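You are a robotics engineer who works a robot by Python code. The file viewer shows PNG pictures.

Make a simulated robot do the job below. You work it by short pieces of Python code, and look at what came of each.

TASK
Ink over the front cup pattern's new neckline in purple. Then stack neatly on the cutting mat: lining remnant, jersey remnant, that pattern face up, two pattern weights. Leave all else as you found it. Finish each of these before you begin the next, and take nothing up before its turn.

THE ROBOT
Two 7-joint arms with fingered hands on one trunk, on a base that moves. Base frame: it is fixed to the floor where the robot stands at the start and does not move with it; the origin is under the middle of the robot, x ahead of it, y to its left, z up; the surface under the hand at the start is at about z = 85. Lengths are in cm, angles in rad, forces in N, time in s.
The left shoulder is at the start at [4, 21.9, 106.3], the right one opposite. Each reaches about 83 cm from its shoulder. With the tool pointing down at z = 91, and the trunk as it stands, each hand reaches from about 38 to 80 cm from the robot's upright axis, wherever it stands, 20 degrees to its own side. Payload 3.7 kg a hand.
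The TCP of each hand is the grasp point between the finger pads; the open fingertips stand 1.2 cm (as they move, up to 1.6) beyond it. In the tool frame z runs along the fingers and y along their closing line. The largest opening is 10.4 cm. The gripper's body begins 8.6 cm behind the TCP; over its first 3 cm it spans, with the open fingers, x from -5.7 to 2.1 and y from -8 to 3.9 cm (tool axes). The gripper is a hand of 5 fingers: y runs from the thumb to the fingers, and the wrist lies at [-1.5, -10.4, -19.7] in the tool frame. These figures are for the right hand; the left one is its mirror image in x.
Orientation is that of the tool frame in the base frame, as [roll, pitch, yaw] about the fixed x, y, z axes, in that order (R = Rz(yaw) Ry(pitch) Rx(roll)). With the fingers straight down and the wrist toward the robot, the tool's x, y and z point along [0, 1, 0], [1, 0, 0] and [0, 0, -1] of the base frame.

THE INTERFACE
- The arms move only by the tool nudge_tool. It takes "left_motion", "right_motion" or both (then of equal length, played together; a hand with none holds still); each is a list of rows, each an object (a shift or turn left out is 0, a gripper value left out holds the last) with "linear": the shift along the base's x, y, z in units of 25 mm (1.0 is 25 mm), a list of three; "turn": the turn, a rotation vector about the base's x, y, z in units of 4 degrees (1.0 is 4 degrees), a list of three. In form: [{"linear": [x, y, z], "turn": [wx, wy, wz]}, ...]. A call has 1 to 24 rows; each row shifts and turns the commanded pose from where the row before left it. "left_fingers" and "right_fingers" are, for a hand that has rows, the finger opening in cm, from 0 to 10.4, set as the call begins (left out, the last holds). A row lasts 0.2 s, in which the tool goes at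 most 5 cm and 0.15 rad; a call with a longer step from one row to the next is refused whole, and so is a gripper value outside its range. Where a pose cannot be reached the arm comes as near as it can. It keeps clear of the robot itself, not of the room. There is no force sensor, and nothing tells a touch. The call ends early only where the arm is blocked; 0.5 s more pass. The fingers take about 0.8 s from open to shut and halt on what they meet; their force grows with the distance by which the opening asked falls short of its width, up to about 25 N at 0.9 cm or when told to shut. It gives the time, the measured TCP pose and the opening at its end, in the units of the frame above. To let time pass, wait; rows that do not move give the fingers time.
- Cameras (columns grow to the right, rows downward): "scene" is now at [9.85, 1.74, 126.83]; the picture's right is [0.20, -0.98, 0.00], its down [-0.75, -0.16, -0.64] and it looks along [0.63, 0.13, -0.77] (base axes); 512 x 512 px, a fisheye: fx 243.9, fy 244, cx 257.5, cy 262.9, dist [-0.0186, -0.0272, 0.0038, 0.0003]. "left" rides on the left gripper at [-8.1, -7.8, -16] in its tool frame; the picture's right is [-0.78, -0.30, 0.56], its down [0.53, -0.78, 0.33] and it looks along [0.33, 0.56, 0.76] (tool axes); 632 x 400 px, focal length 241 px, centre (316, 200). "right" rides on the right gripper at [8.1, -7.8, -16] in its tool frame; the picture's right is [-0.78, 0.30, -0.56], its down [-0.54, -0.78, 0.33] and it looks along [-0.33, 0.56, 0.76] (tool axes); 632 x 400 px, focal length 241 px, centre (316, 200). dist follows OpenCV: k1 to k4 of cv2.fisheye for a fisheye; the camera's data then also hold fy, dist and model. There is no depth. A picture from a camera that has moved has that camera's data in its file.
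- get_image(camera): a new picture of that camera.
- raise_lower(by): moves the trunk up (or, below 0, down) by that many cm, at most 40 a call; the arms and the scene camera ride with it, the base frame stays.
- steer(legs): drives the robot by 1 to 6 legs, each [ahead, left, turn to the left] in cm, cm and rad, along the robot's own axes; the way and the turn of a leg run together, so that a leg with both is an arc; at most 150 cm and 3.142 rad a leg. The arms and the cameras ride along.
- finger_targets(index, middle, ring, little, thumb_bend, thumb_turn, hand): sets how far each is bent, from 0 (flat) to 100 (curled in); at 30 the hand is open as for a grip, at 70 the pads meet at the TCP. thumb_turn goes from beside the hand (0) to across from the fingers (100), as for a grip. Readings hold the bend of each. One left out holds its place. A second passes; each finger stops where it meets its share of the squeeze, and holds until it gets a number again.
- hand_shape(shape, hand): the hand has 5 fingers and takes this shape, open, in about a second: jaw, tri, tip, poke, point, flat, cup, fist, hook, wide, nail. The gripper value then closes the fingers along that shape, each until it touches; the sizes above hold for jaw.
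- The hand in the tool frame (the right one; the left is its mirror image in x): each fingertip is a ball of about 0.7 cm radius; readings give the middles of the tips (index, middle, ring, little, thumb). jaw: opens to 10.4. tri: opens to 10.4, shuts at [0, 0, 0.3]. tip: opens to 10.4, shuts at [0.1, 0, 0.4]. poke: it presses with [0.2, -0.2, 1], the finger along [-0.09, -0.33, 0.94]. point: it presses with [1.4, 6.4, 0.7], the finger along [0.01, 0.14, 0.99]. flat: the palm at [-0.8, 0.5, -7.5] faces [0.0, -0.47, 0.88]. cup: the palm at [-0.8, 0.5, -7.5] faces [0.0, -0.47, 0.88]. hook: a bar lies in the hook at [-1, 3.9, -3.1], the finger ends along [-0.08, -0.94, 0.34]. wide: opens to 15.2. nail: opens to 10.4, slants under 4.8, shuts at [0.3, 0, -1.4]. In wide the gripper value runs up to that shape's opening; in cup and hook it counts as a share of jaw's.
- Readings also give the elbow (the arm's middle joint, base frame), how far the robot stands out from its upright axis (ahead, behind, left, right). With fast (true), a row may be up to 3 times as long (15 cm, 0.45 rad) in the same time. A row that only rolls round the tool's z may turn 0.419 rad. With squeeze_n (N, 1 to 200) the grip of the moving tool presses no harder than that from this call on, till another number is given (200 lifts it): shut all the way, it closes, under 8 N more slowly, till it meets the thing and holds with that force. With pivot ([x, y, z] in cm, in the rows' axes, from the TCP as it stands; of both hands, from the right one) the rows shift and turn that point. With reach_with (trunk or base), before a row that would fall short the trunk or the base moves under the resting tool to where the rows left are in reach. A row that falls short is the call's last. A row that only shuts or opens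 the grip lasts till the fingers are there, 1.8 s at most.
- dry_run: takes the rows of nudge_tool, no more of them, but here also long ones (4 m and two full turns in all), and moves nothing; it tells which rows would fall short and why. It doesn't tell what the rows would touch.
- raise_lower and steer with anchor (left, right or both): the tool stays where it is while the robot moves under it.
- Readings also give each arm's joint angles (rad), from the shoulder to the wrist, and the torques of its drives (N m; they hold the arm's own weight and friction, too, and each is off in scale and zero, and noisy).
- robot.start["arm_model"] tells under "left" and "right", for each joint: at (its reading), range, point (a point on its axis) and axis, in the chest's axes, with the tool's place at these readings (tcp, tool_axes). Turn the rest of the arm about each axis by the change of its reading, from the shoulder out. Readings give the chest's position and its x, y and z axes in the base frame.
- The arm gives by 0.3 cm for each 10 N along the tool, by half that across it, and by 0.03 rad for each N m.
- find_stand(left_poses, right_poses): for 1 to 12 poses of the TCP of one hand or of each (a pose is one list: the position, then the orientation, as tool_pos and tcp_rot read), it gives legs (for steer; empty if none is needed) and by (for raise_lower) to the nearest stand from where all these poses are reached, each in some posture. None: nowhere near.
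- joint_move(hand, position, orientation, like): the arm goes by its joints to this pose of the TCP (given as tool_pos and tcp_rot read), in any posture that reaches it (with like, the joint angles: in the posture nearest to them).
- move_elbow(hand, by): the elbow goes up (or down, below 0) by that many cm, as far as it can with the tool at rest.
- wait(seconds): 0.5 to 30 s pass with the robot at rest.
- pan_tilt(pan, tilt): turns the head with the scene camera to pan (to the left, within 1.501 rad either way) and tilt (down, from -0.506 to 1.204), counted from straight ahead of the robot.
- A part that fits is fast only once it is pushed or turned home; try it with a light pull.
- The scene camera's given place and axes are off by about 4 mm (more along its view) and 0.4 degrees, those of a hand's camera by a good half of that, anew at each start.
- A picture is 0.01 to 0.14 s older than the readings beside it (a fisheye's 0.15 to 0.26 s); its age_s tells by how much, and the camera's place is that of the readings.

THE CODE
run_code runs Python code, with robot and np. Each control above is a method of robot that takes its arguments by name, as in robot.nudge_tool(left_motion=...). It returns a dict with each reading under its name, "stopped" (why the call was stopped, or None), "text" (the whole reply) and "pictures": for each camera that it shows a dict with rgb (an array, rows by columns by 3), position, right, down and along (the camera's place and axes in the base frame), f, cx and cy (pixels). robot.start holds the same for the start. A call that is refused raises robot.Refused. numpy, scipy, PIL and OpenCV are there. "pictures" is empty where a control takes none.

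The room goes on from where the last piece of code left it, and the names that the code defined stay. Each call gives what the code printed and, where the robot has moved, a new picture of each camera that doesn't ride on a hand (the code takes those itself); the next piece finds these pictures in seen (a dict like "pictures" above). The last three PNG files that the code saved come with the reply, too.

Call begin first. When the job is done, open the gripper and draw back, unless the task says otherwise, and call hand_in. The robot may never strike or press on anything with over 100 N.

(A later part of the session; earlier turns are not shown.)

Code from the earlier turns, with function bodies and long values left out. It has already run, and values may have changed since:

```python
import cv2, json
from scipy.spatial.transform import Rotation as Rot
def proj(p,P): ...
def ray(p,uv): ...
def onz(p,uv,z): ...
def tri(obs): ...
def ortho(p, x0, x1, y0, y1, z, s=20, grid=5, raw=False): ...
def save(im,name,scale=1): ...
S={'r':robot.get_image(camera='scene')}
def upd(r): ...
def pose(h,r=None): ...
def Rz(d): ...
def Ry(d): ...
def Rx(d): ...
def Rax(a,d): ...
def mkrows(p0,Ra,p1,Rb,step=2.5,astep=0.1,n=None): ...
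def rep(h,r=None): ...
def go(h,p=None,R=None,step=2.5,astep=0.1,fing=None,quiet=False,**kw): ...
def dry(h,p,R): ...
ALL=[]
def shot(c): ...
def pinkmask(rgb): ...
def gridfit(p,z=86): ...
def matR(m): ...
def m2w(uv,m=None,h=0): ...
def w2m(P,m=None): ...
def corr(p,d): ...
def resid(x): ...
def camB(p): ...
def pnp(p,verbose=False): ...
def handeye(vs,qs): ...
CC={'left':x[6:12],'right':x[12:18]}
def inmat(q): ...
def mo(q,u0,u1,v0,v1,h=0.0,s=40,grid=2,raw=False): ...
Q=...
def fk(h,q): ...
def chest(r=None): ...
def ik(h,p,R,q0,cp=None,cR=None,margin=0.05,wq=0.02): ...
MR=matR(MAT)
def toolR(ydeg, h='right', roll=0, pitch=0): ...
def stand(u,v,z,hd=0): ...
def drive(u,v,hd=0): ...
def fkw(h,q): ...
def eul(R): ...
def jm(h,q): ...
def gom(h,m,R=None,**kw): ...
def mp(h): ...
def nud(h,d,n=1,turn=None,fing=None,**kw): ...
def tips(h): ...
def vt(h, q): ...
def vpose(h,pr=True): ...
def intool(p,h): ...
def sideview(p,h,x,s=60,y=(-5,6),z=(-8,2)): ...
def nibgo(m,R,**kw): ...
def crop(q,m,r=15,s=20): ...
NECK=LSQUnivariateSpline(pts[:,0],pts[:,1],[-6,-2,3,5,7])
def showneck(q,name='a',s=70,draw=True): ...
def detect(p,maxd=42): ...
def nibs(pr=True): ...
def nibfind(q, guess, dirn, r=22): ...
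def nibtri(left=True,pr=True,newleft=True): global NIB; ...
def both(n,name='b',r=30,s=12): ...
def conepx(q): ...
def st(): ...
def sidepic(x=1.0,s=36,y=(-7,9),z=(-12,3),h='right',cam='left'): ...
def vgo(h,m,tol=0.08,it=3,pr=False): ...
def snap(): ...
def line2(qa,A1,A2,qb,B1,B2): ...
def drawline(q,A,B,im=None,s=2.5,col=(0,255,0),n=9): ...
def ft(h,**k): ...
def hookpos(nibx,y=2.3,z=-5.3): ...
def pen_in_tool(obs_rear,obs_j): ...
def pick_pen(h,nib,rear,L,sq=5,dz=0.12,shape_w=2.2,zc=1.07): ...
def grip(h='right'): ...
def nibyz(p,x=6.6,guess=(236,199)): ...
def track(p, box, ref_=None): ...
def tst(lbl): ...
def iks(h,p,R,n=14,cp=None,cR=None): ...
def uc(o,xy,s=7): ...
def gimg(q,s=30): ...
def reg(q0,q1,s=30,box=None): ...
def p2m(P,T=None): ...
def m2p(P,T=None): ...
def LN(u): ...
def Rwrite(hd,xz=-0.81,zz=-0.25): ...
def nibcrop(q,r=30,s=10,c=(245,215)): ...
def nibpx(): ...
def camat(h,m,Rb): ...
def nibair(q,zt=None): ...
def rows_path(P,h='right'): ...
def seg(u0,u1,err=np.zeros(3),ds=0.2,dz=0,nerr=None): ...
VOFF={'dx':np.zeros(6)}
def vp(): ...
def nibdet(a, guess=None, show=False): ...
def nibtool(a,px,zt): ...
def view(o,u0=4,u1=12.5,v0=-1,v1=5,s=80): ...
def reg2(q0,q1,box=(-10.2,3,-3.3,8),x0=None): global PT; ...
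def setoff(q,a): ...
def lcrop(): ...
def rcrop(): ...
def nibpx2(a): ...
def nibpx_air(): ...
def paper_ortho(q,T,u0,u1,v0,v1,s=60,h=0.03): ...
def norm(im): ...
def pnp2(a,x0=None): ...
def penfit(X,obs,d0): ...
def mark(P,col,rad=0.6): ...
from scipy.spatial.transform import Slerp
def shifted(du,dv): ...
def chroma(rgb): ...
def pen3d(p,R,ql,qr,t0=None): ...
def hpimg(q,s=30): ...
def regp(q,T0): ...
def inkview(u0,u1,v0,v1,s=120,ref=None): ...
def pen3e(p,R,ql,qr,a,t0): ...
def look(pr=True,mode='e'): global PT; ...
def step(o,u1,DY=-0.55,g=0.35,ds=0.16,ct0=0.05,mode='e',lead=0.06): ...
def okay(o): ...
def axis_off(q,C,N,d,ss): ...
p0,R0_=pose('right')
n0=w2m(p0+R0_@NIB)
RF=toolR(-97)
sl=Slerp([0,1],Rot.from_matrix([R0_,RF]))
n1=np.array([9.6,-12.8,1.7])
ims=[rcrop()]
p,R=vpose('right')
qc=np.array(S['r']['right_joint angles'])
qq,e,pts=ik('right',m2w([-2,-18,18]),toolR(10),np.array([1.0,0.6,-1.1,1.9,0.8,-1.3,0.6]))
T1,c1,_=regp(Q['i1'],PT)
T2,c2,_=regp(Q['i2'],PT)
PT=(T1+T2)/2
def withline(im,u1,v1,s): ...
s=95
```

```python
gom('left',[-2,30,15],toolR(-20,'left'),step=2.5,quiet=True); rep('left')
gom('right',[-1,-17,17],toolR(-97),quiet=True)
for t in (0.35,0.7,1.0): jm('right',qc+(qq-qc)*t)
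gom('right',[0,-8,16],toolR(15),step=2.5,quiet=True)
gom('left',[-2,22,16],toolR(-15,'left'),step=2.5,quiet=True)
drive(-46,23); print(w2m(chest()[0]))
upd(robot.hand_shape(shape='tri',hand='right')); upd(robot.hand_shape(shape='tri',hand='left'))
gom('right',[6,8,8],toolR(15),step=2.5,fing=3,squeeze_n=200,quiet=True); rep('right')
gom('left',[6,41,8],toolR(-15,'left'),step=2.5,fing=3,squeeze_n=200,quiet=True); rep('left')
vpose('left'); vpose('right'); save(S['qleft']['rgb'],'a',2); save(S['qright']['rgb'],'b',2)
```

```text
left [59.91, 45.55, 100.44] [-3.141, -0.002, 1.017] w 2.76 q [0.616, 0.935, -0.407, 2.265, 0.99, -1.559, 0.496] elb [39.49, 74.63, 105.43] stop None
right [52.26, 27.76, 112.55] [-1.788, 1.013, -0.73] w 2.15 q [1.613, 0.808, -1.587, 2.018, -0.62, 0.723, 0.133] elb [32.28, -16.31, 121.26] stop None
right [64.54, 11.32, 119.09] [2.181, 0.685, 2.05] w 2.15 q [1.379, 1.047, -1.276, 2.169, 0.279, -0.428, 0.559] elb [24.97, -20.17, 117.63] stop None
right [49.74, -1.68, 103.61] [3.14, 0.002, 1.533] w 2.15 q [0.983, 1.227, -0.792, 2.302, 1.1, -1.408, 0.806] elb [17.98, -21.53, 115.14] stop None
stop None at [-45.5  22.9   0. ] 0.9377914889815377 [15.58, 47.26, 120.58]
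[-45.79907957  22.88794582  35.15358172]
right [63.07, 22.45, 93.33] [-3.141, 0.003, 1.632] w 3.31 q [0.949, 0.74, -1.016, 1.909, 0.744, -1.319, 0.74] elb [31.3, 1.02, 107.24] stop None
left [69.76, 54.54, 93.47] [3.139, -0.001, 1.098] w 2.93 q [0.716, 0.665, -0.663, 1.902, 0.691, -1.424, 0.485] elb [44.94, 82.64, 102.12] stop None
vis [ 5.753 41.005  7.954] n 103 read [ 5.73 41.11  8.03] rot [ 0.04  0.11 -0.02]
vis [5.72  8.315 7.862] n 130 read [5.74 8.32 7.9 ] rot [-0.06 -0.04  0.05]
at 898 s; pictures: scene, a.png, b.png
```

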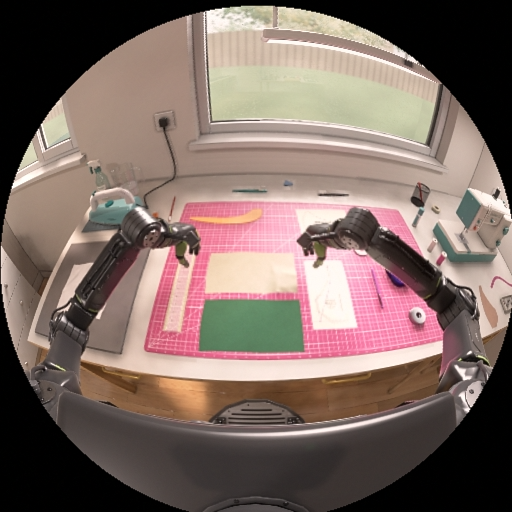

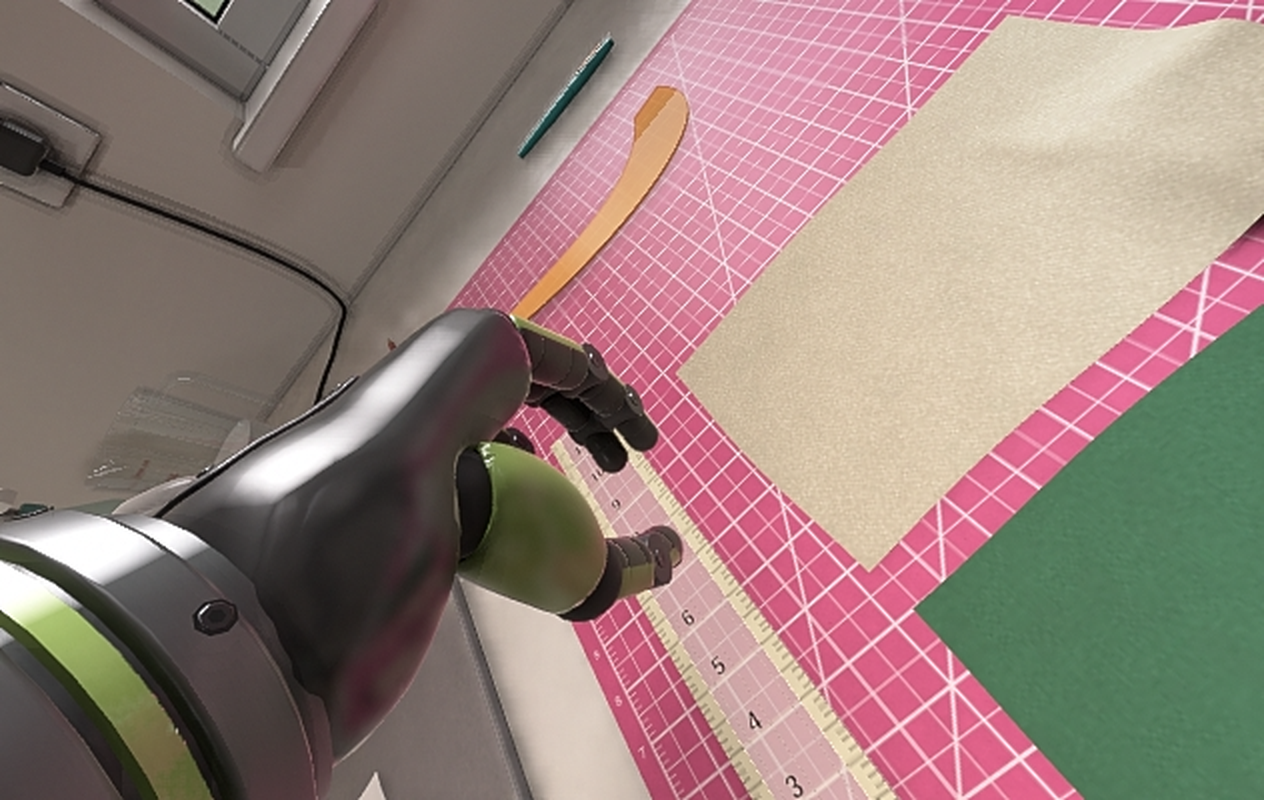

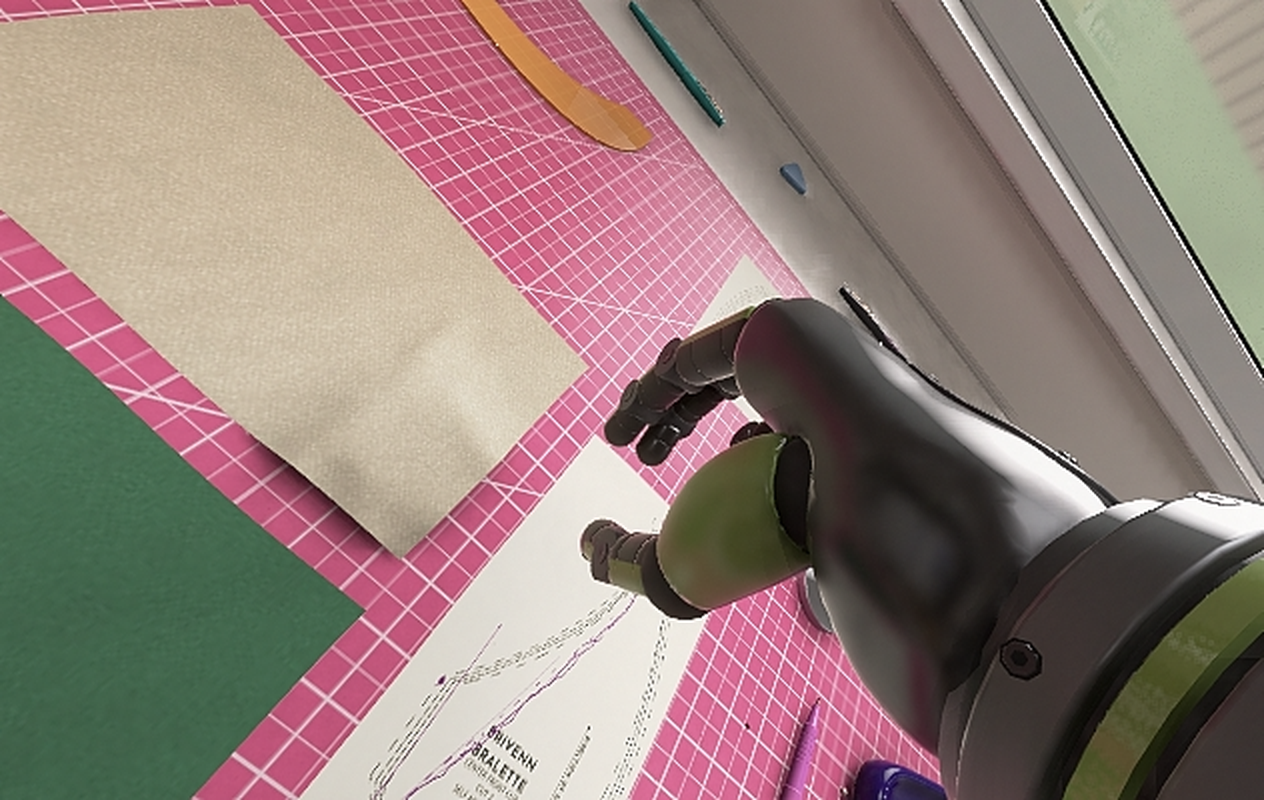

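```python
cand=[]
for a in ALL:
    if a['cam']=='right':
        q=corr(corr(a,CC['right']),VOFF['dx']); m=inmat(q)
        if m['position'][2]<7.5:
            uv=proj(m,np.array([3.,12,0.5]))
            if np.isfinite(uv).all(): cand.append((a['i'],np.round(m['position'],1),np.round(uv)))
print(len(cand)); print(cand[::6])
def lowcrop(i,c=(3.,12,0.5),r=60,s=6,gam=0.5):
    a=ALL[i]; m=inmat(corr(corr(a,CC['right']),VOFF['dx']))
    # virtual upright camera
    d=np.array(c)-m['position']; d/=np.linalg.norm(d); rt=np.cross(d,[0,0,1.]); rt/=np.linalg.norm(rt); dn=np.cross(d,rt)
    xs=np.linspace(-0.3,0.3,900); ys=np.linspace(-0.09,0.09,270); XX,YY=np.meshgrid(xs,ys)
    uv=np.nan_to_num(proj(m,m['position']+d+XX[...,None]*rt+YY[...,None]*dn),nan=-10).astype(np.float32)
    return (255*(cv2.remap(a['rgb'],uv[...,0],uv[...,1],cv2.INTER_CUBIC)/255.)**gam).astype(np.uint8)
sel=sorted(cand,key=lambda t:np.linalg.norm(t[1]-[3,12,0]))[:40:10]
print(sel); save(np.vstack([lowcrop(t[0]) for t in sel]),'a')
```

```text
63
[(271, array([ 11.5, -14.6,   7.5]), array([295., 205.])), (278, array([ 11.1, -14.5,   6.8]), array([296., 210.])), (392, array([ 18.1, -12.4,   7.1]), array([269., 231.])), (404, array([ 14.7, -13.3,   6.6]), array([245., 251.])), (416, array([  6.1, -14.4,   6.6]), array([243., 250.])), (428, array([ -0.9, -12.3,   6.4]), array([191., 279.])), (444, array([ -0.8, -11.7,   7.1]), array([186., 272.])), (456, array([ -5.8, -10.3,   6.2]), array([122., 319.])), (474, array([ 12.5, -14.5,   7. ]), array([276., 227.])), (486, array([  8.6, -14.5,   6.5]), array([249., 250.])), (498, array([  2.9, -12.4,   6.3]), array([197., 278.]))]
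[(502, array([  0.6, -11.6,   6.2]), array([168., 294.])), (460, array([-8. , -9.6,  6.3]), array([ 80., 343.])), (424, array([  1.2, -13.1,   6.3]), array([216., 267.])), (412, array([ 10.9, -13.9,   6.5]), array([238., 255.]))]
at 898 s; pictures: a.png
```

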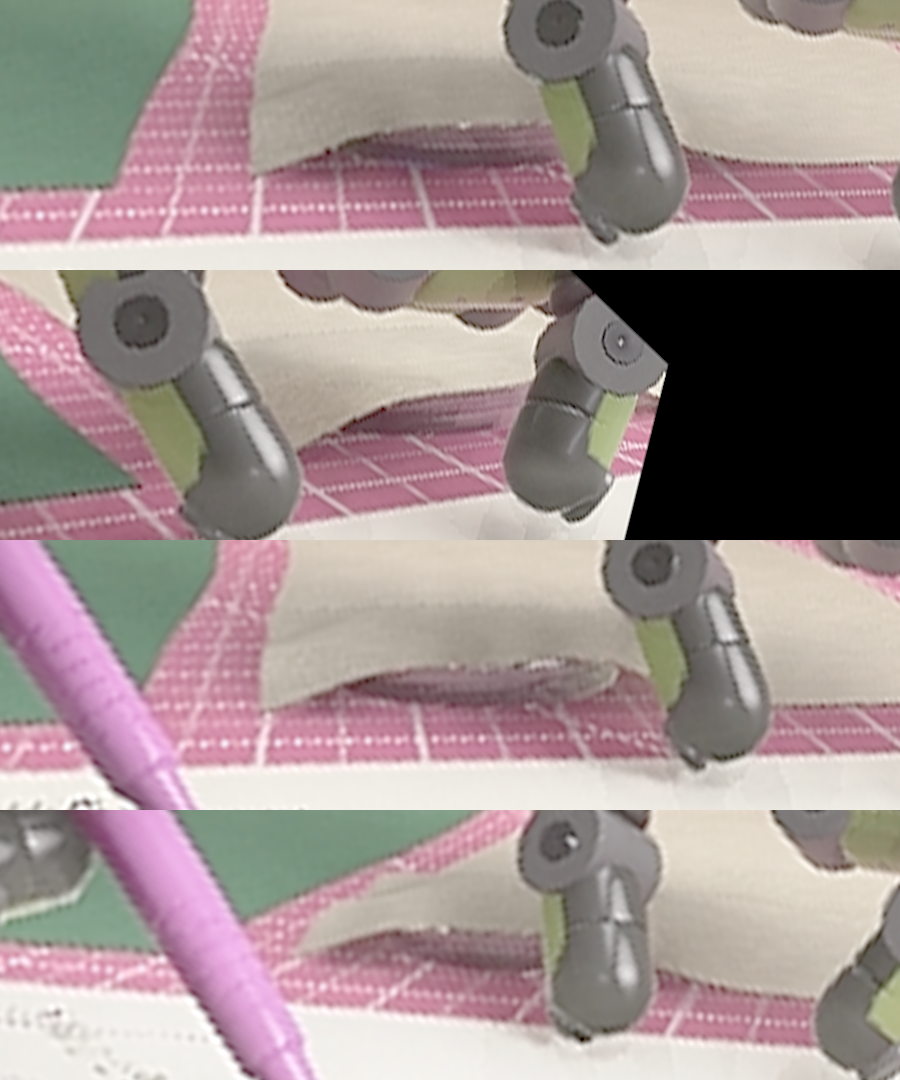

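```python
def mkr(h,m,R,n):
    p0,Ra=pose(h); d=(m2w(np.array(m,float))-p0)/n; w=Rot.from_matrix(R@Ra.T).as_rotvec(degrees=True)/n
    return [{'linear':(d/2.5).tolist(),'turn':(w/4).tolist()}]*n
def go2(mL,RL_,mR,RR_,step=2.0,astep=0.08,**kw):
    n=1
    for h,m,R in (('left',mL,RL_),('right',mR,RR_)):
        p0,Ra=pose(h); n=max(n,int(np.ceil(np.linalg.norm(m2w(np.array(m,float))-p0)/step)),int(np.ceil(Rot.from_matrix(R@Ra.T).magnitude()/astep)))
    a,b=mkr('left',mL,RL_,n),mkr('right',mR,RR_,n)
    for i in range(0,n,24):
        r=upd(robot.nudge_tool(left_motion=a[i:i+24],right_motion=b[i:i+24],**kw))
        if r['stopped']: print('STOP',r['stopped']); break
    return r
def nud2(dL,dR=None,n=1,**kw):
    dR=dL if dR is None else dR
    rows=lambda d:[{'linear':(MR@np.array(d,float)/n/2.5).tolist()}]*n
    r=upd(robot.nudge_tool(left_motion=rows(dL),right_motion=rows(dR),**kw))
    if r['stopped']: print('STOP',r['stopped'])
    return r
def v2(pr=True):
    out=[]
    for h in ('left','right'):
        a=shot(h); q=pnp(a)
        if q['n']<8 or q['res']>0.2: print(h,'pnp poor',q['n'],q.get('res'))
        S['q'+h]=q; p,R=vt(h,q); out.append(p)
        if pr: print(h,'vis',np.round(p,2),'read',np.round(mp(h),2),'n',q['n'],'w',S['r'][h+'_grip_width'],'q',S['r'][h+'_joint angles'],'elb h',round(S['r'][h+'_elbow'][2]-85.43,1))
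    return out
def pics(name='a',s=1.3): save(np.vstack([S['qleft']['rgb'],S['qright']['rgb']]),name,s)
RLc,RRc=toolR(-25,'left'),toolR(25)
go2([8,39,16],RLc,[8,10,16],RRc); v2()
save(np.hstack([mo(S['q'+h],-19,32,6,44,0.05,s=20,grid=2) for h in ('left','right')]),'a')
```

```text
left vis [ 8.27 38.68 15.88] read [ 8.34 38.7  15.88] n 99 w 2.93 q [0.948, 0.579, -0.649, 1.787, 0.873, -1.543, 0.316] elb h 20.7
right vis [ 8.27  9.87 16.12] read [ 8.39  9.86 16.16] n 92 w 3.01 q [1.136, 0.674, -0.948, 1.798, 0.977, -1.393, 0.503] elb h 25.3
at 900 s; pictures: scene, a.png
```

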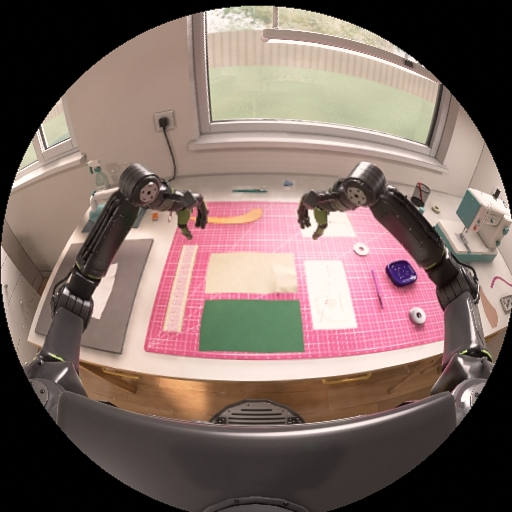

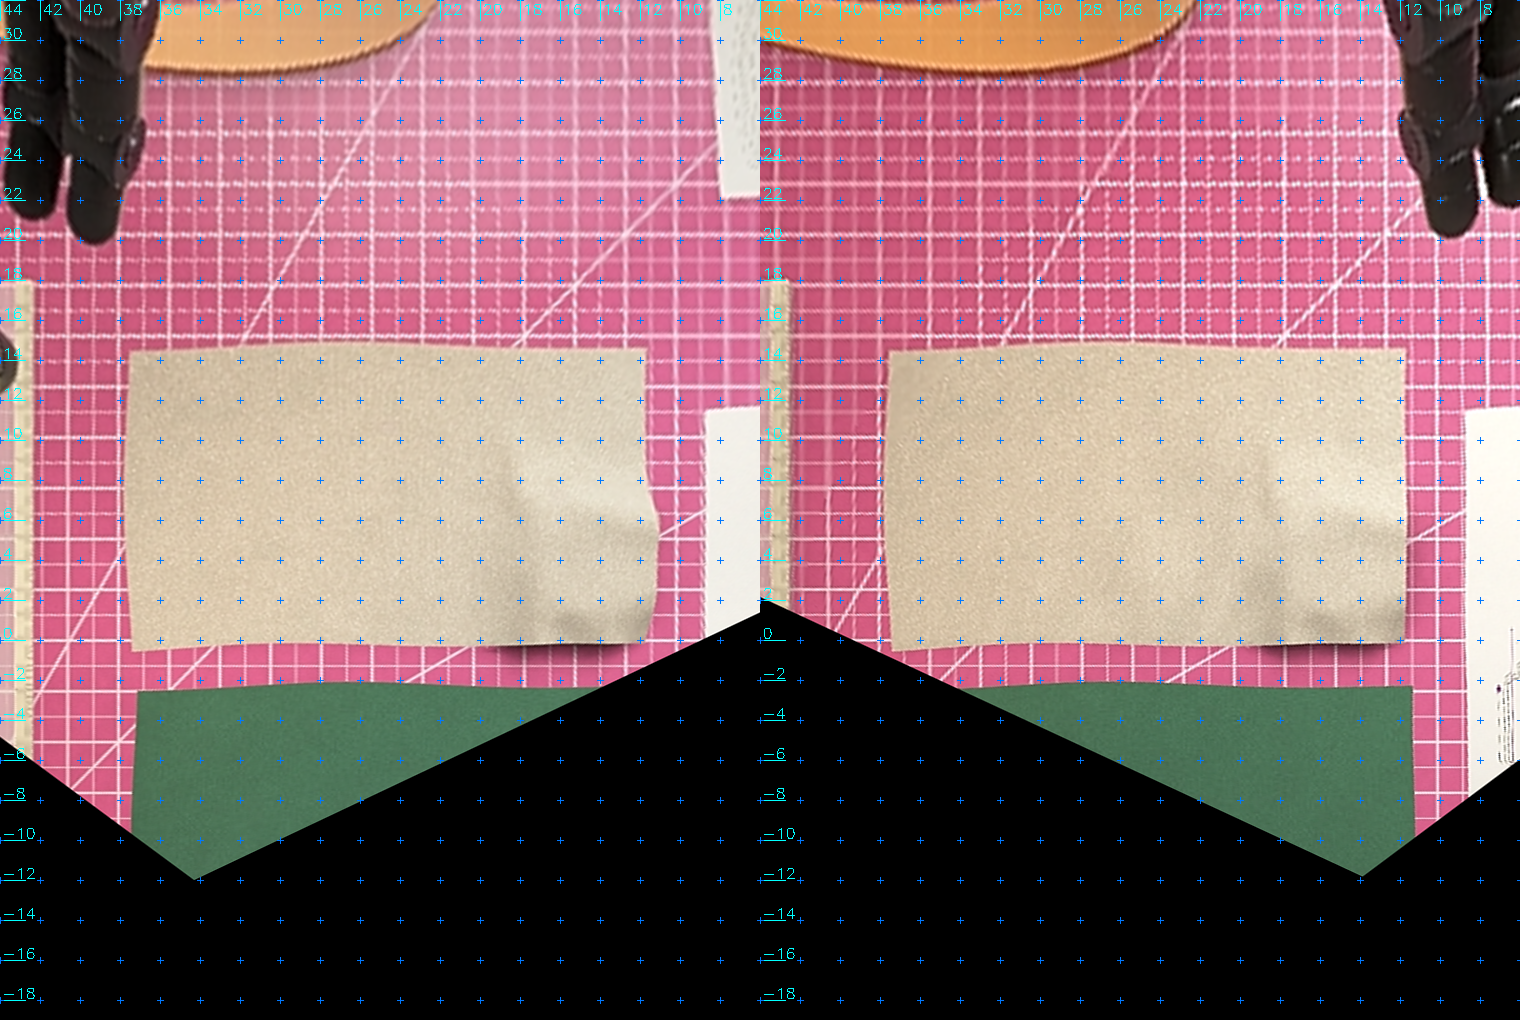

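```python
def vgo2(mL,mR,tol=0.1,it=2,n=None):
    for k in range(it):
        pL,pR=v2(False); dL,dR=np.array(mL)-pL,np.array(mR)-pR; m=max(np.linalg.norm(dL),np.linalg.norm(dR))
        if m<tol: break
        nud2(dL,dR,n=n or max(2,int(np.ceil(m/0.5))))
    return v2()
def tq(): return S['r']['left_joint torques'][:4],S['r']['right_joint torques'][:4]
go2([11.6,35,3.5],RLc,[11.6,14.3,3.5],RRc,left_fingers=2.0,right_fingers=2.0)
pL,pR=vgo2([11.6,35,1.6],[11.6,14.3,1.6]); print(tq())
nud2([0,0,1.0-pL[2]],[0,0,1.0-pR[2]],n=3); pL,pR=v2(); print(tq())
nud2([2,0,0],n=5); pL,pR=v2(); print(tq())
pics('b'); save(np.hstack([mo(S['q'+h],-4,28,6,44,0.05,s=20,grid=2) for h in ('left','right')]),'a')
```

```text
left vis [11.52 34.96  1.62] read [11.43 35.01  1.51] n 101 w 1.96 q [0.768, 0.45, -0.766, 1.529, 0.674, -1.194, 0.239] elb h 15.4
right vis [11.59 14.35  1.56] read [11.59 14.26  1.6 ] n 129 w 1.85 q [0.951, 0.499, -1.08, 1.515, 0.74, -1.093, 0.482] elb h 19.5
([11.88, 2.47, 5.59, 5.36], [11.49, -0.26, 5.27, 0.88])
left vis [11.57 34.91  1.11] read [11.54 35.02  1.06] n 100 w 1.97 q [0.764, 0.445, -0.768, 1.515, 0.67, -1.18, 0.236] elb h 15.1
right vis [11.59 14.26  1.12] read [11.72 14.26  1.11] n 124 w 1.85 q [0.944, 0.499, -1.082, 1.506, 0.737, -1.082, 0.476] elb h 19.3
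([11.12, 1.73, 4.61, 4.64], [11.23, -0.1, 5.12, 0.68])
left vis [13.52 34.96  1.05] read [13.57 35.11  1.07] n 102 w 2.22 q [0.805, 0.412, -0.768, 1.419, 0.689, -1.155, 0.188] elb h 15.6
right vis [13.55 14.29  1.08] read [13.7  14.22  1.09] n 138 w 2.07 q [0.988, 0.466, -1.103, 1.41, 0.777, -1.045, 0.436] elb h 19.7
([10.93, 2.6, 4.87, 5.39], [11.69, -0.13, 5.54, 1.47])
at 907 s; pictures: scene, b.png, a.png
```

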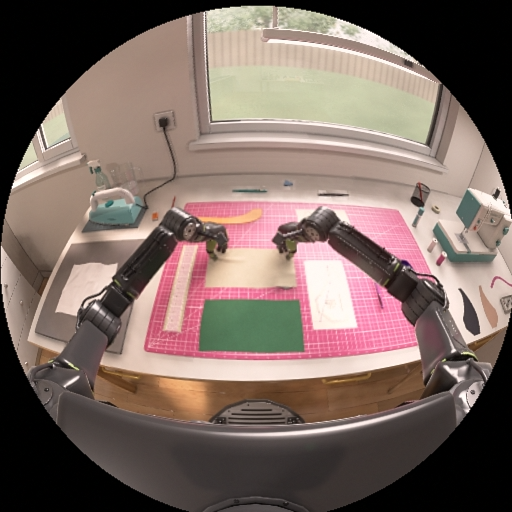

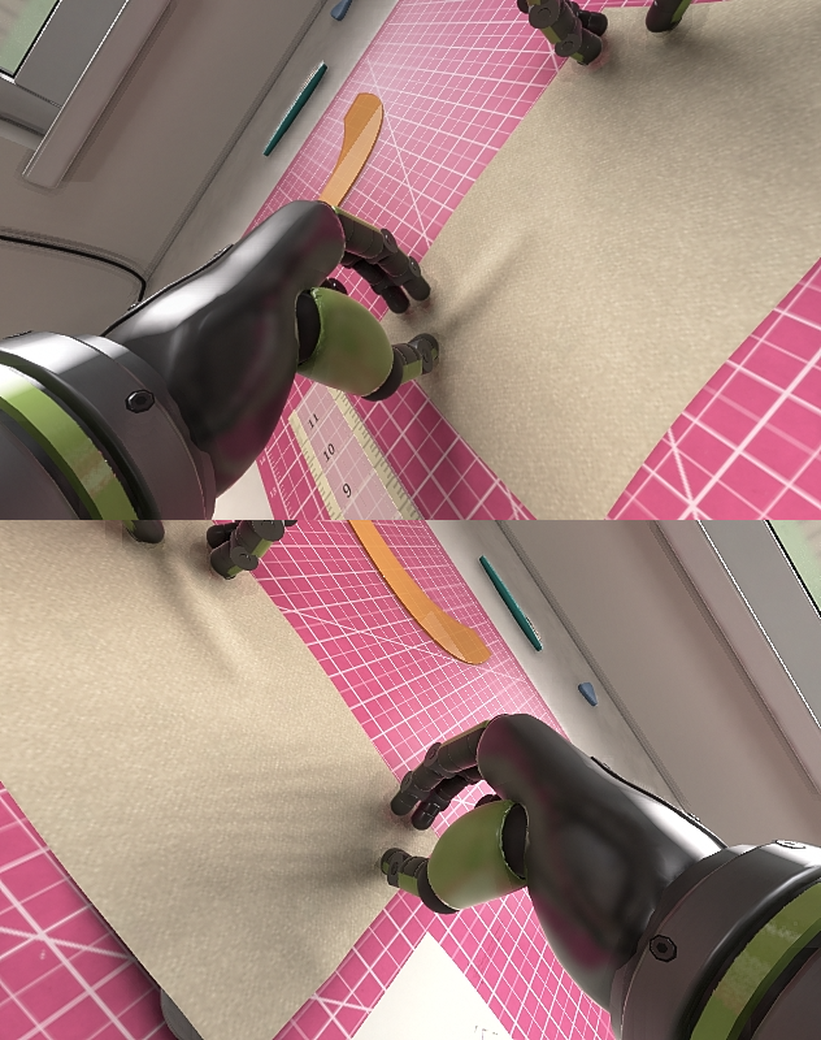

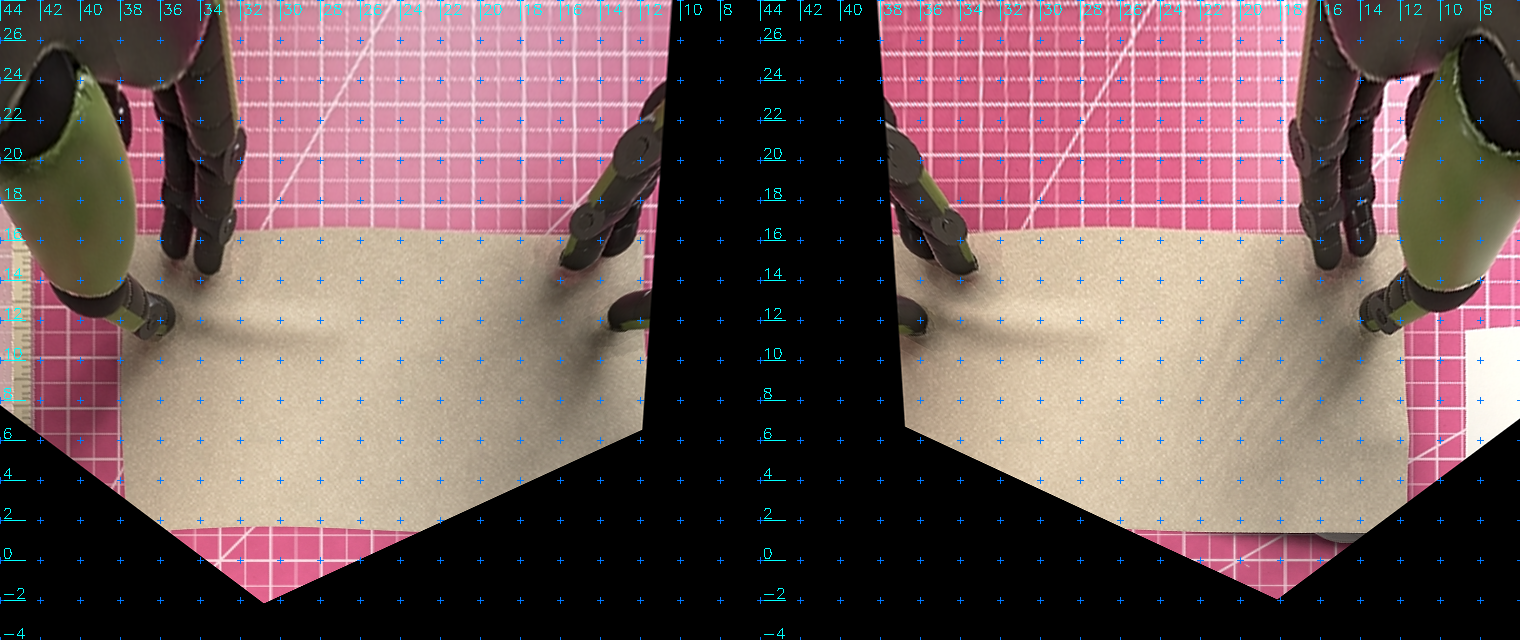

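```python
nud2([3.7,0,0],n=9); pL,pR=v2(); print(tq())
nud2([3.7,0,1.07-pL[2]],[3.7,0,1.07-pR[2]],n=9); pL,pR=v2(); print(tq())
pics('b'); save(np.hstack([mo(S['q'+h],-2,30,6,44,0.05,s=20,grid=2) for h in ('left','right')]),'a')
```

```text
left vis [17.24 34.98  1.05] read [17.21 35.17  0.95] n 103 w 1.73 q [0.888, 0.339, -0.768, 1.213, 0.723, -1.1, 0.091] elb h 17.1
right vis [17.24 14.35  1.08] read [17.31 14.3   1.13] n 136 w 2.12 q [1.038, 0.384, -1.091, 1.208, 0.833, -0.993, 0.319] elb h 20.5
([12.62, 2.11, 4.69, 6.15], [12.66, 0.82, 4.81, 0.85])
left vis [20.89 35.03  1.04] read [21.03 35.1   1.02] n 107 w 1.73 q [0.984, 0.248, -0.761, 0.958, 0.766, -1.028, -0.031] elb h 19.0
right vis [20.85 14.42  1.06] read [20.89 14.38  1.17] n 96 w 2.18 q [1.1, 0.278, -1.073, 0.955, 0.901, -0.935, 0.169] elb h 21.9
([13.36, 0.47, 3.8, 4.91], [12.82, -0.52, 3.85, 1.19])
at 911 s; pictures: scene, b.png, a.png
```

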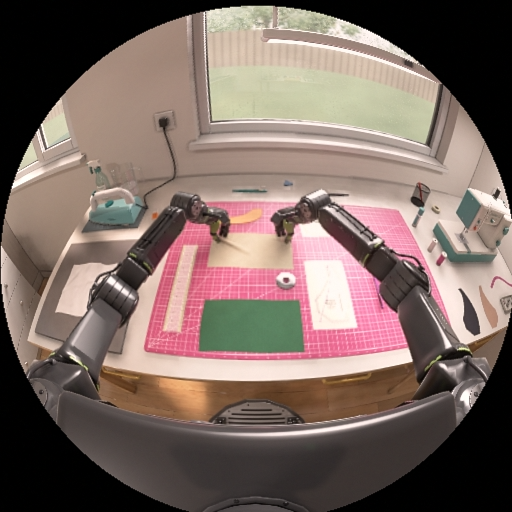

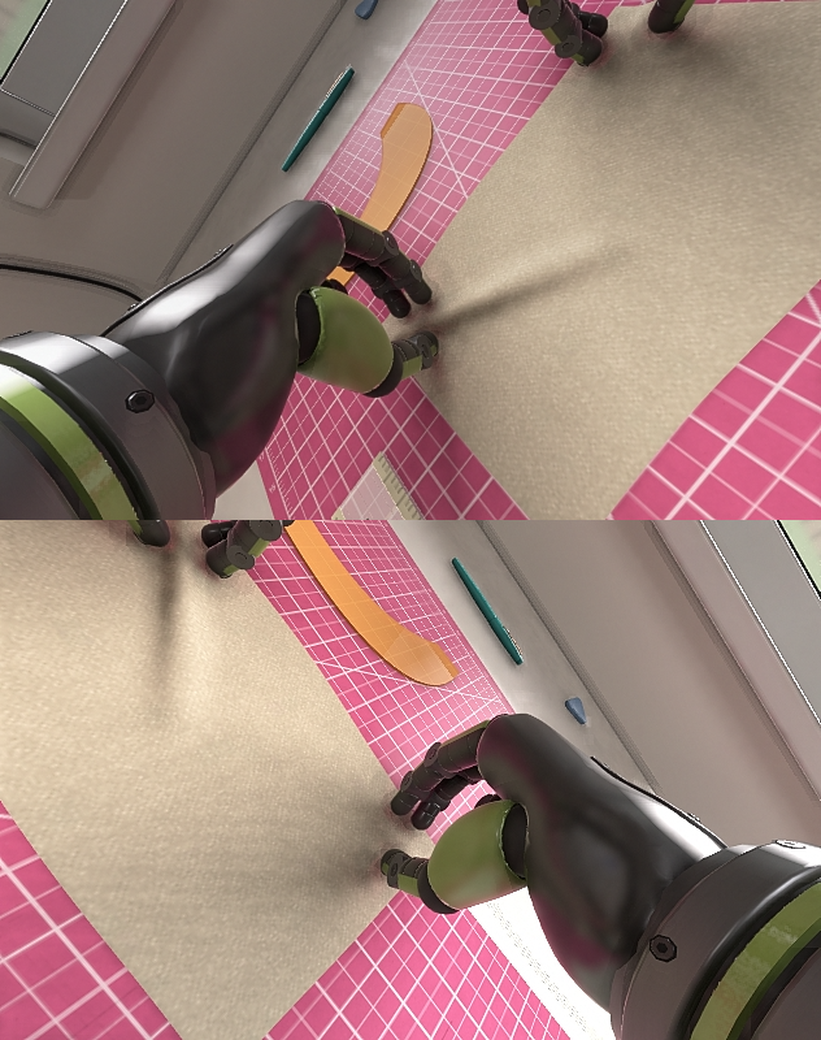

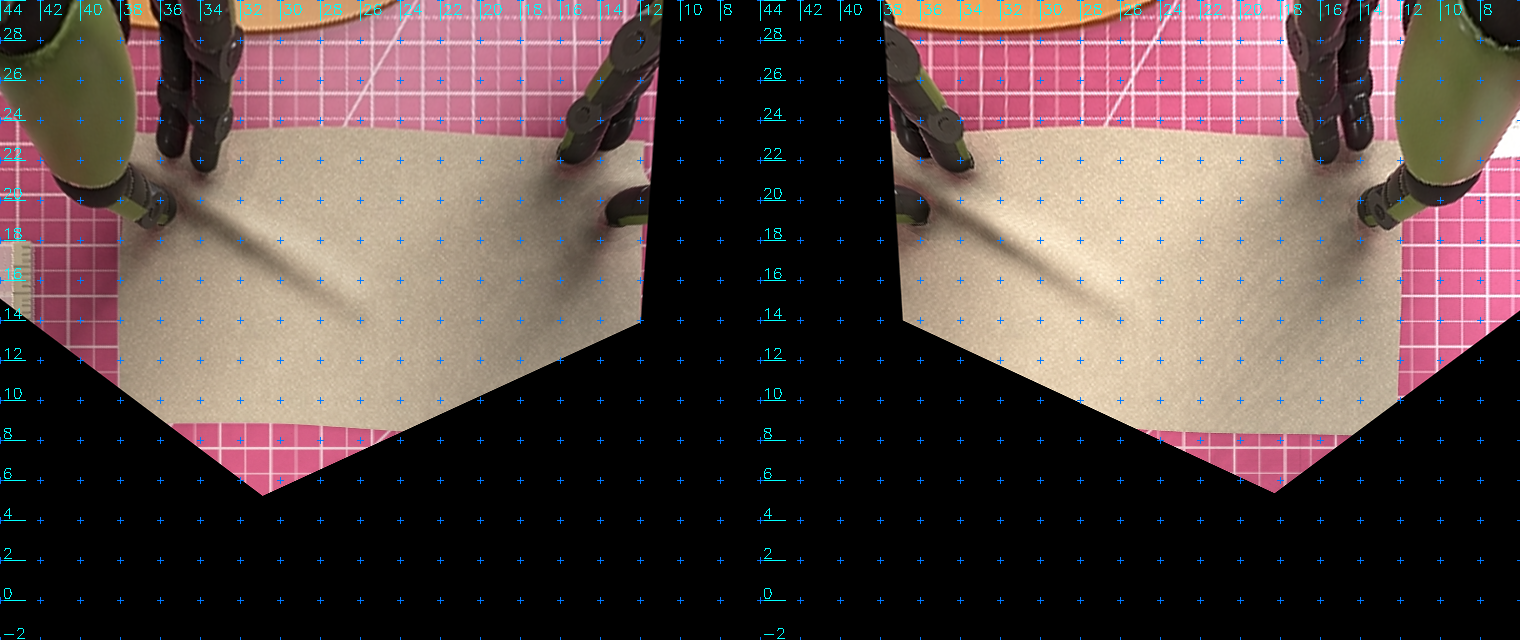

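```python
nud2([0.2,0,0],[0.8,0,0],n=3)
nud('left',[0,0,0],n=2,fing=2.6)
nud2([0,0,1.5],n=3)
go2([12,40,14],RLc,[12,9,14],RRc); v2()
pics('b'); save(np.hstack([mo(S['q'+h],-4,30,6,44,0.05,s=20,grid=2) for h in ('left','right')]),'a')
```

```text
left vis [12.04 39.8  14.07] read [12.06 39.83 14.09] n 192 w 2.71 q [0.967, 0.555, -0.668, 1.616, 0.876, -1.433, 0.204] elb h 21.0
right vis [11.84  9.03 14.01] read [12.02  9.1  14.02] n 238 w 2.22 q [1.145, 0.644, -0.99, 1.637, 0.983, -1.293, 0.41] elb h 25.4
at 918 s; pictures: scene, b.png, a.png
```

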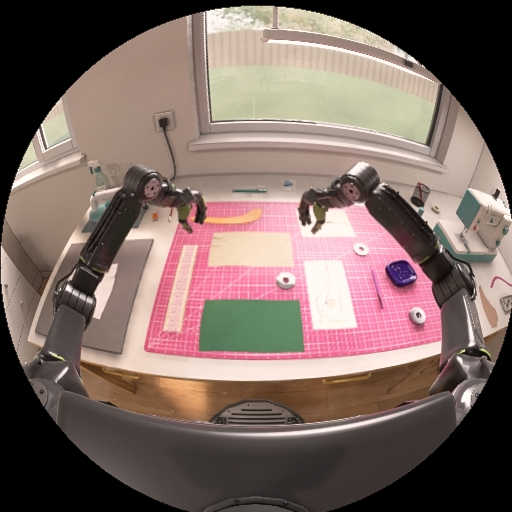

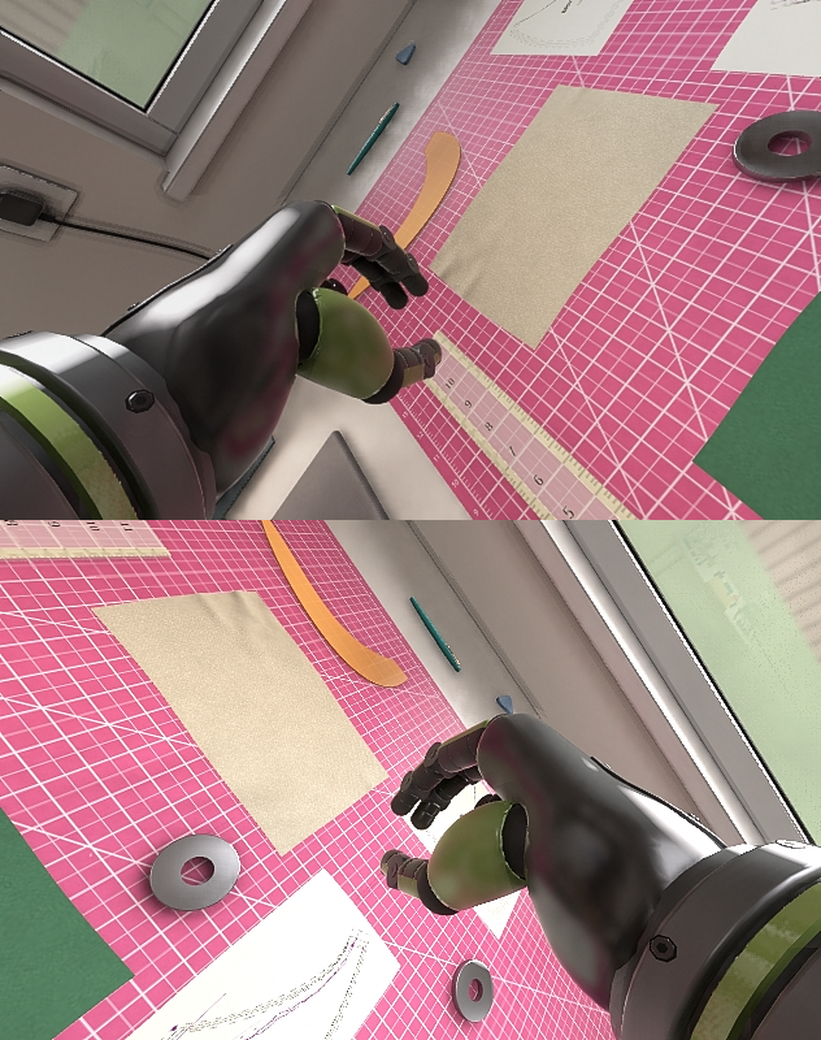

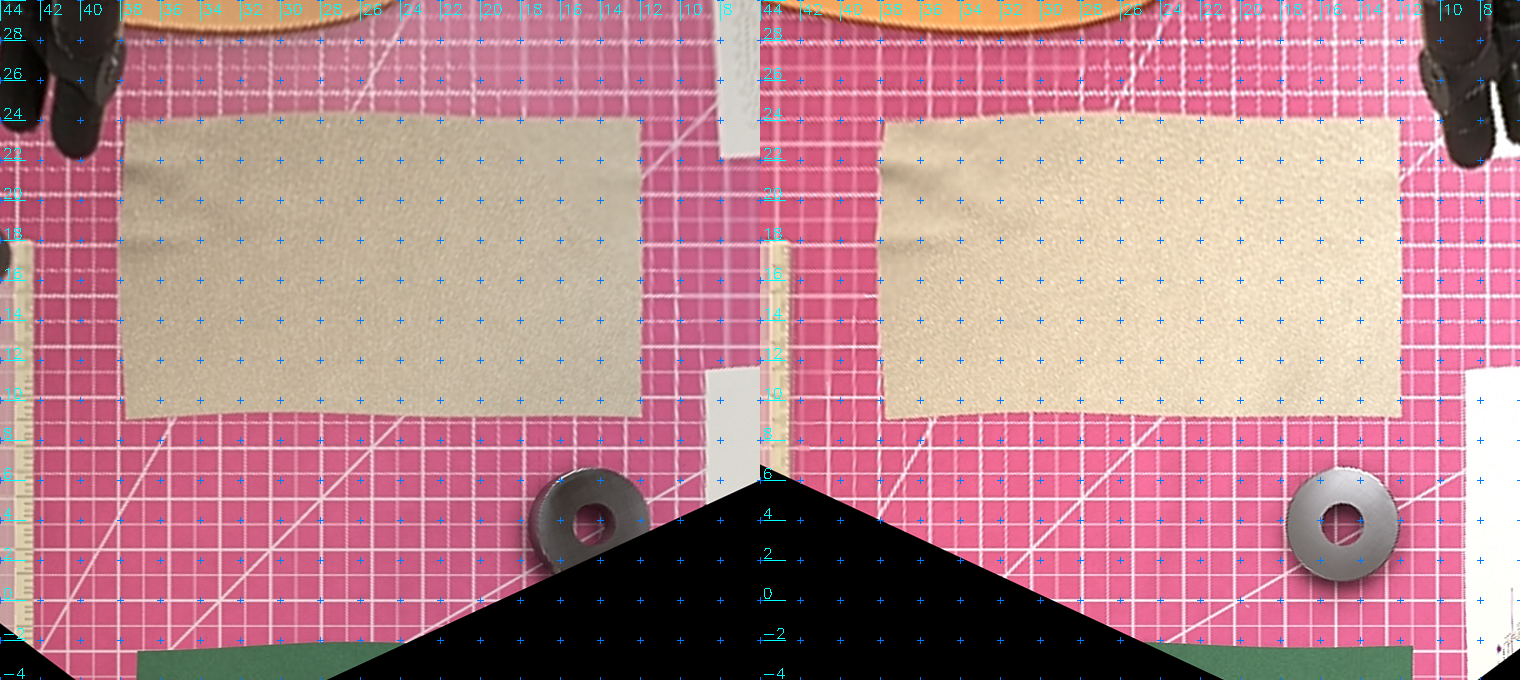

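```python
LIN=np.array([[23.85,37.75],[24.1,12.0],[9.2,11.95],[9.05,37.7]])
RLc,RRc=toolR(-15,'left'),toolR(15)
go2([-6,41,9],RLc,[-6,8,9],RRc,left_fingers=3.0,right_fingers=3.0); v2()
save(np.hstack([mo(S['q'+h],-20,8,6,44,0.05,s=20,grid=2) for h in ('left','right')]),'a')
go2([-5.4,34.7,3.5],RLc,[-5.2,13.8,3.5],RRc)
pL,pR=vgo2([-5.4,34.7,1.6],[-5.2,13.8,1.6]); print(tq())
nud2([0,0,1.0-pL[2]],[0,0,1.0-pR[2]],n=3); pL,pR=v2(); print(tq())
pics('b')
for h in ('left','right'):
    p,R=vt(h,S['q'+h]); print(np.round((np.array(S['r'][h+'_fingertips'])@R.T+p)[[0,1,4]],2))
```

```text
left vis [-6.13 41.    8.96] read [-6.19 40.97  9.02] n 158 w 3.09 q [0.511, 0.845, -0.606, 2.358, 0.674, -1.545, 0.707] elb h 16.9
right vis [-6.09  7.95  9.03] read [-5.93  7.98  9.07] n 196 w 3.16 q [0.855, 0.916, -1.033, 2.365, 0.677, -1.471, 0.988] elb h 22.5
left vis [-5.36 34.74  1.54] read [-5.39 34.8   1.52] n 76 w 3.09 q [0.464, 0.649, -0.827, 2.215, 0.379, -1.47, 0.754] elb h 12.2
right vis [-5.15 13.83  1.58] read [-5.18 13.81  1.55] n 96 w 3.16 q [0.764, 0.707, -1.19, 2.196, 0.417, -1.422, 1.051] elb h 17.5
([7.92, 3.63, 4.82, 5.37], [8.08, 0.96, 5.09, 0.93])
left vis [-5.23 34.73  1.07] read [-5.26 34.76  1.05] n 75 w 3.1 q [0.457, 0.648, -0.829, 2.201, 0.37, -1.452, 0.75] elb h 12.2
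right vis [-5.22 13.87  1.1 ] read [-5.01 13.83  1.16] n 88 w 2.77 q [0.754, 0.705, -1.196, 2.187, 0.403, -1.408, 1.051] elb h 16.8
([7.19, 4.29, 4.4, 4.23], [6.48, 1.12, 3.71, 0.46])
[[-3.35 33.47  0.64]
 [-2.79 35.09  0.67]
 [-7.44 35.39  0.79]]
[[-3.36 15.32  0.77]
 [-2.87 13.59  0.71]
 [-7.43 13.29  0.84]]
at 925 s; pictures: scene, a.png, b.png
```

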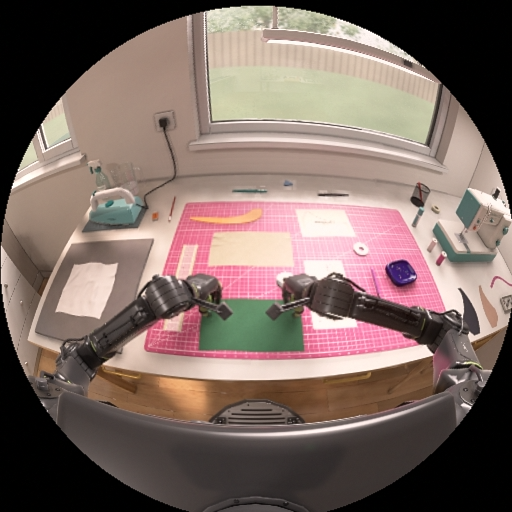

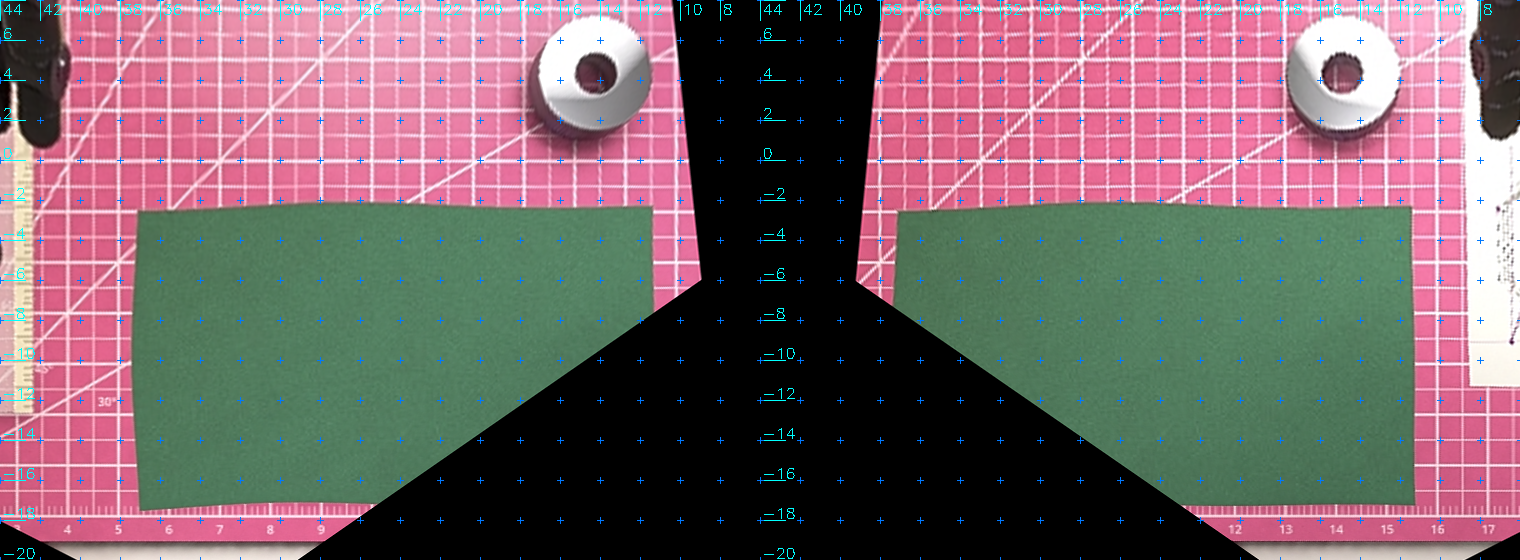

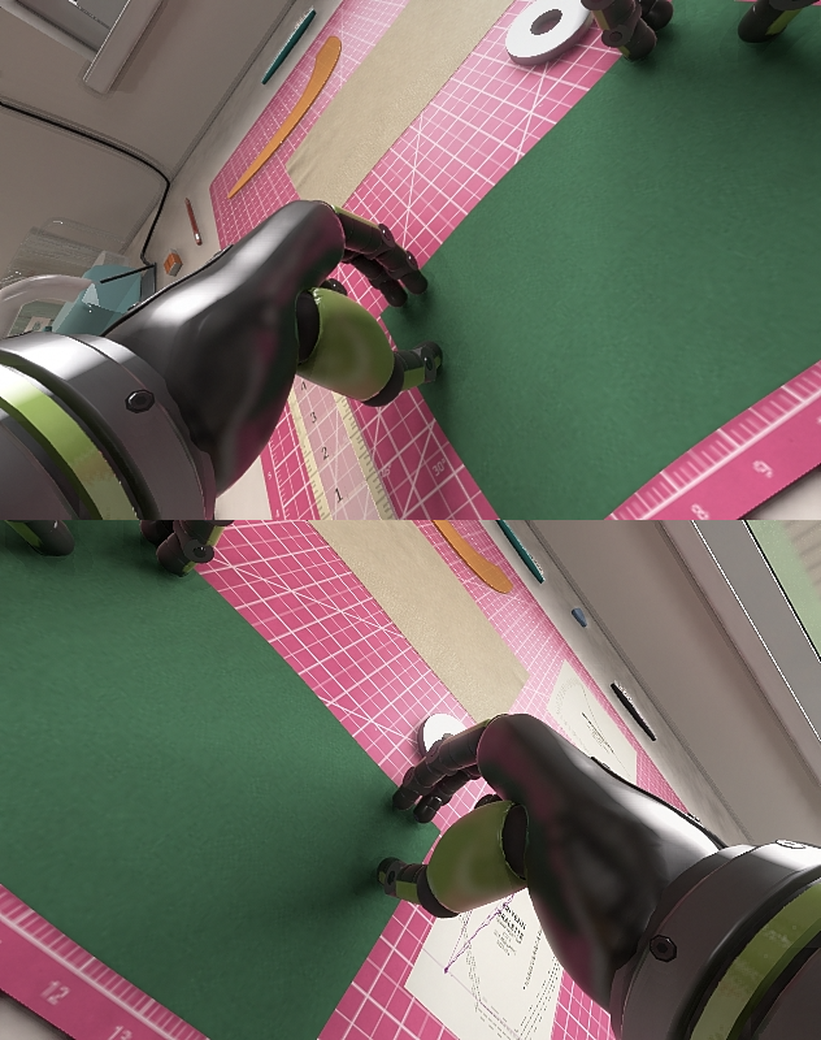

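```python
JER0=np.array([[-2.6,37.1],[-2.35,11.4],[-17.25,11.3],[-17.5,37.0]]); GL0,GR0=pL.copy(),pR.copy()
nud2([0,0,0],n=1,left_fingers=0,right_fingers=0,squeeze_n=200); nud2([0,0,0],n=2); pL,pR=v2(); print(grip('left'),grip('right')); pics('a')
nud2([0,0,2.5],n=5); pL,pR=v2(); print(grip('left'),grip('right')); pics('b')
```

```text
left vis [-5.19 34.76  1.05] read [-5.13 34.8   1.11] n 100 w 0.03 q [0.459, 0.648, -0.829, 2.199, 0.372, -1.452, 0.75] elb h 12.3
right vis [-5.16 13.96  1.11] read [-4.98 13.89  1.27] n 103 w 0.0 q [0.756, 0.703, -1.196, 2.185, 0.401, -1.408, 1.051] elb h 17.0
(0.03, [[-0.67, 0.14, 0.4], [0.88, -0.13, 0.2], [-0.03, -0.85, 0.16]]) (0.0, [[0.72, -0.37, 0.23], [-0.79, 0.07, 0.44], [0.05, -0.38, 0.34]])
left vis [-5.16 34.81  3.43] read [-5.09 34.78  3.39] n 126 w 0.03 q [0.501, 0.644, -0.803, 2.239, 0.419, -1.524, 0.75] elb h 12.8
right vis [-5.26 13.79  3.36] read [-5.18 13.71  3.46] n 134 w 0.0 q [0.789, 0.707, -1.162, 2.227, 0.457, -1.468, 1.045] elb h 17.8
(0.03, [[-1.04, 0.01, 0.29], [1.0, -0.14, 0.24], [-0.12, -0.55, 0.16]]) (0.0, [[0.81, -0.42, 0.22], [-0.94, -0.07, 0.37], [-0.01, -0.07, 0.22]])
at 929 s; pictures: scene, a.png, b.png
```

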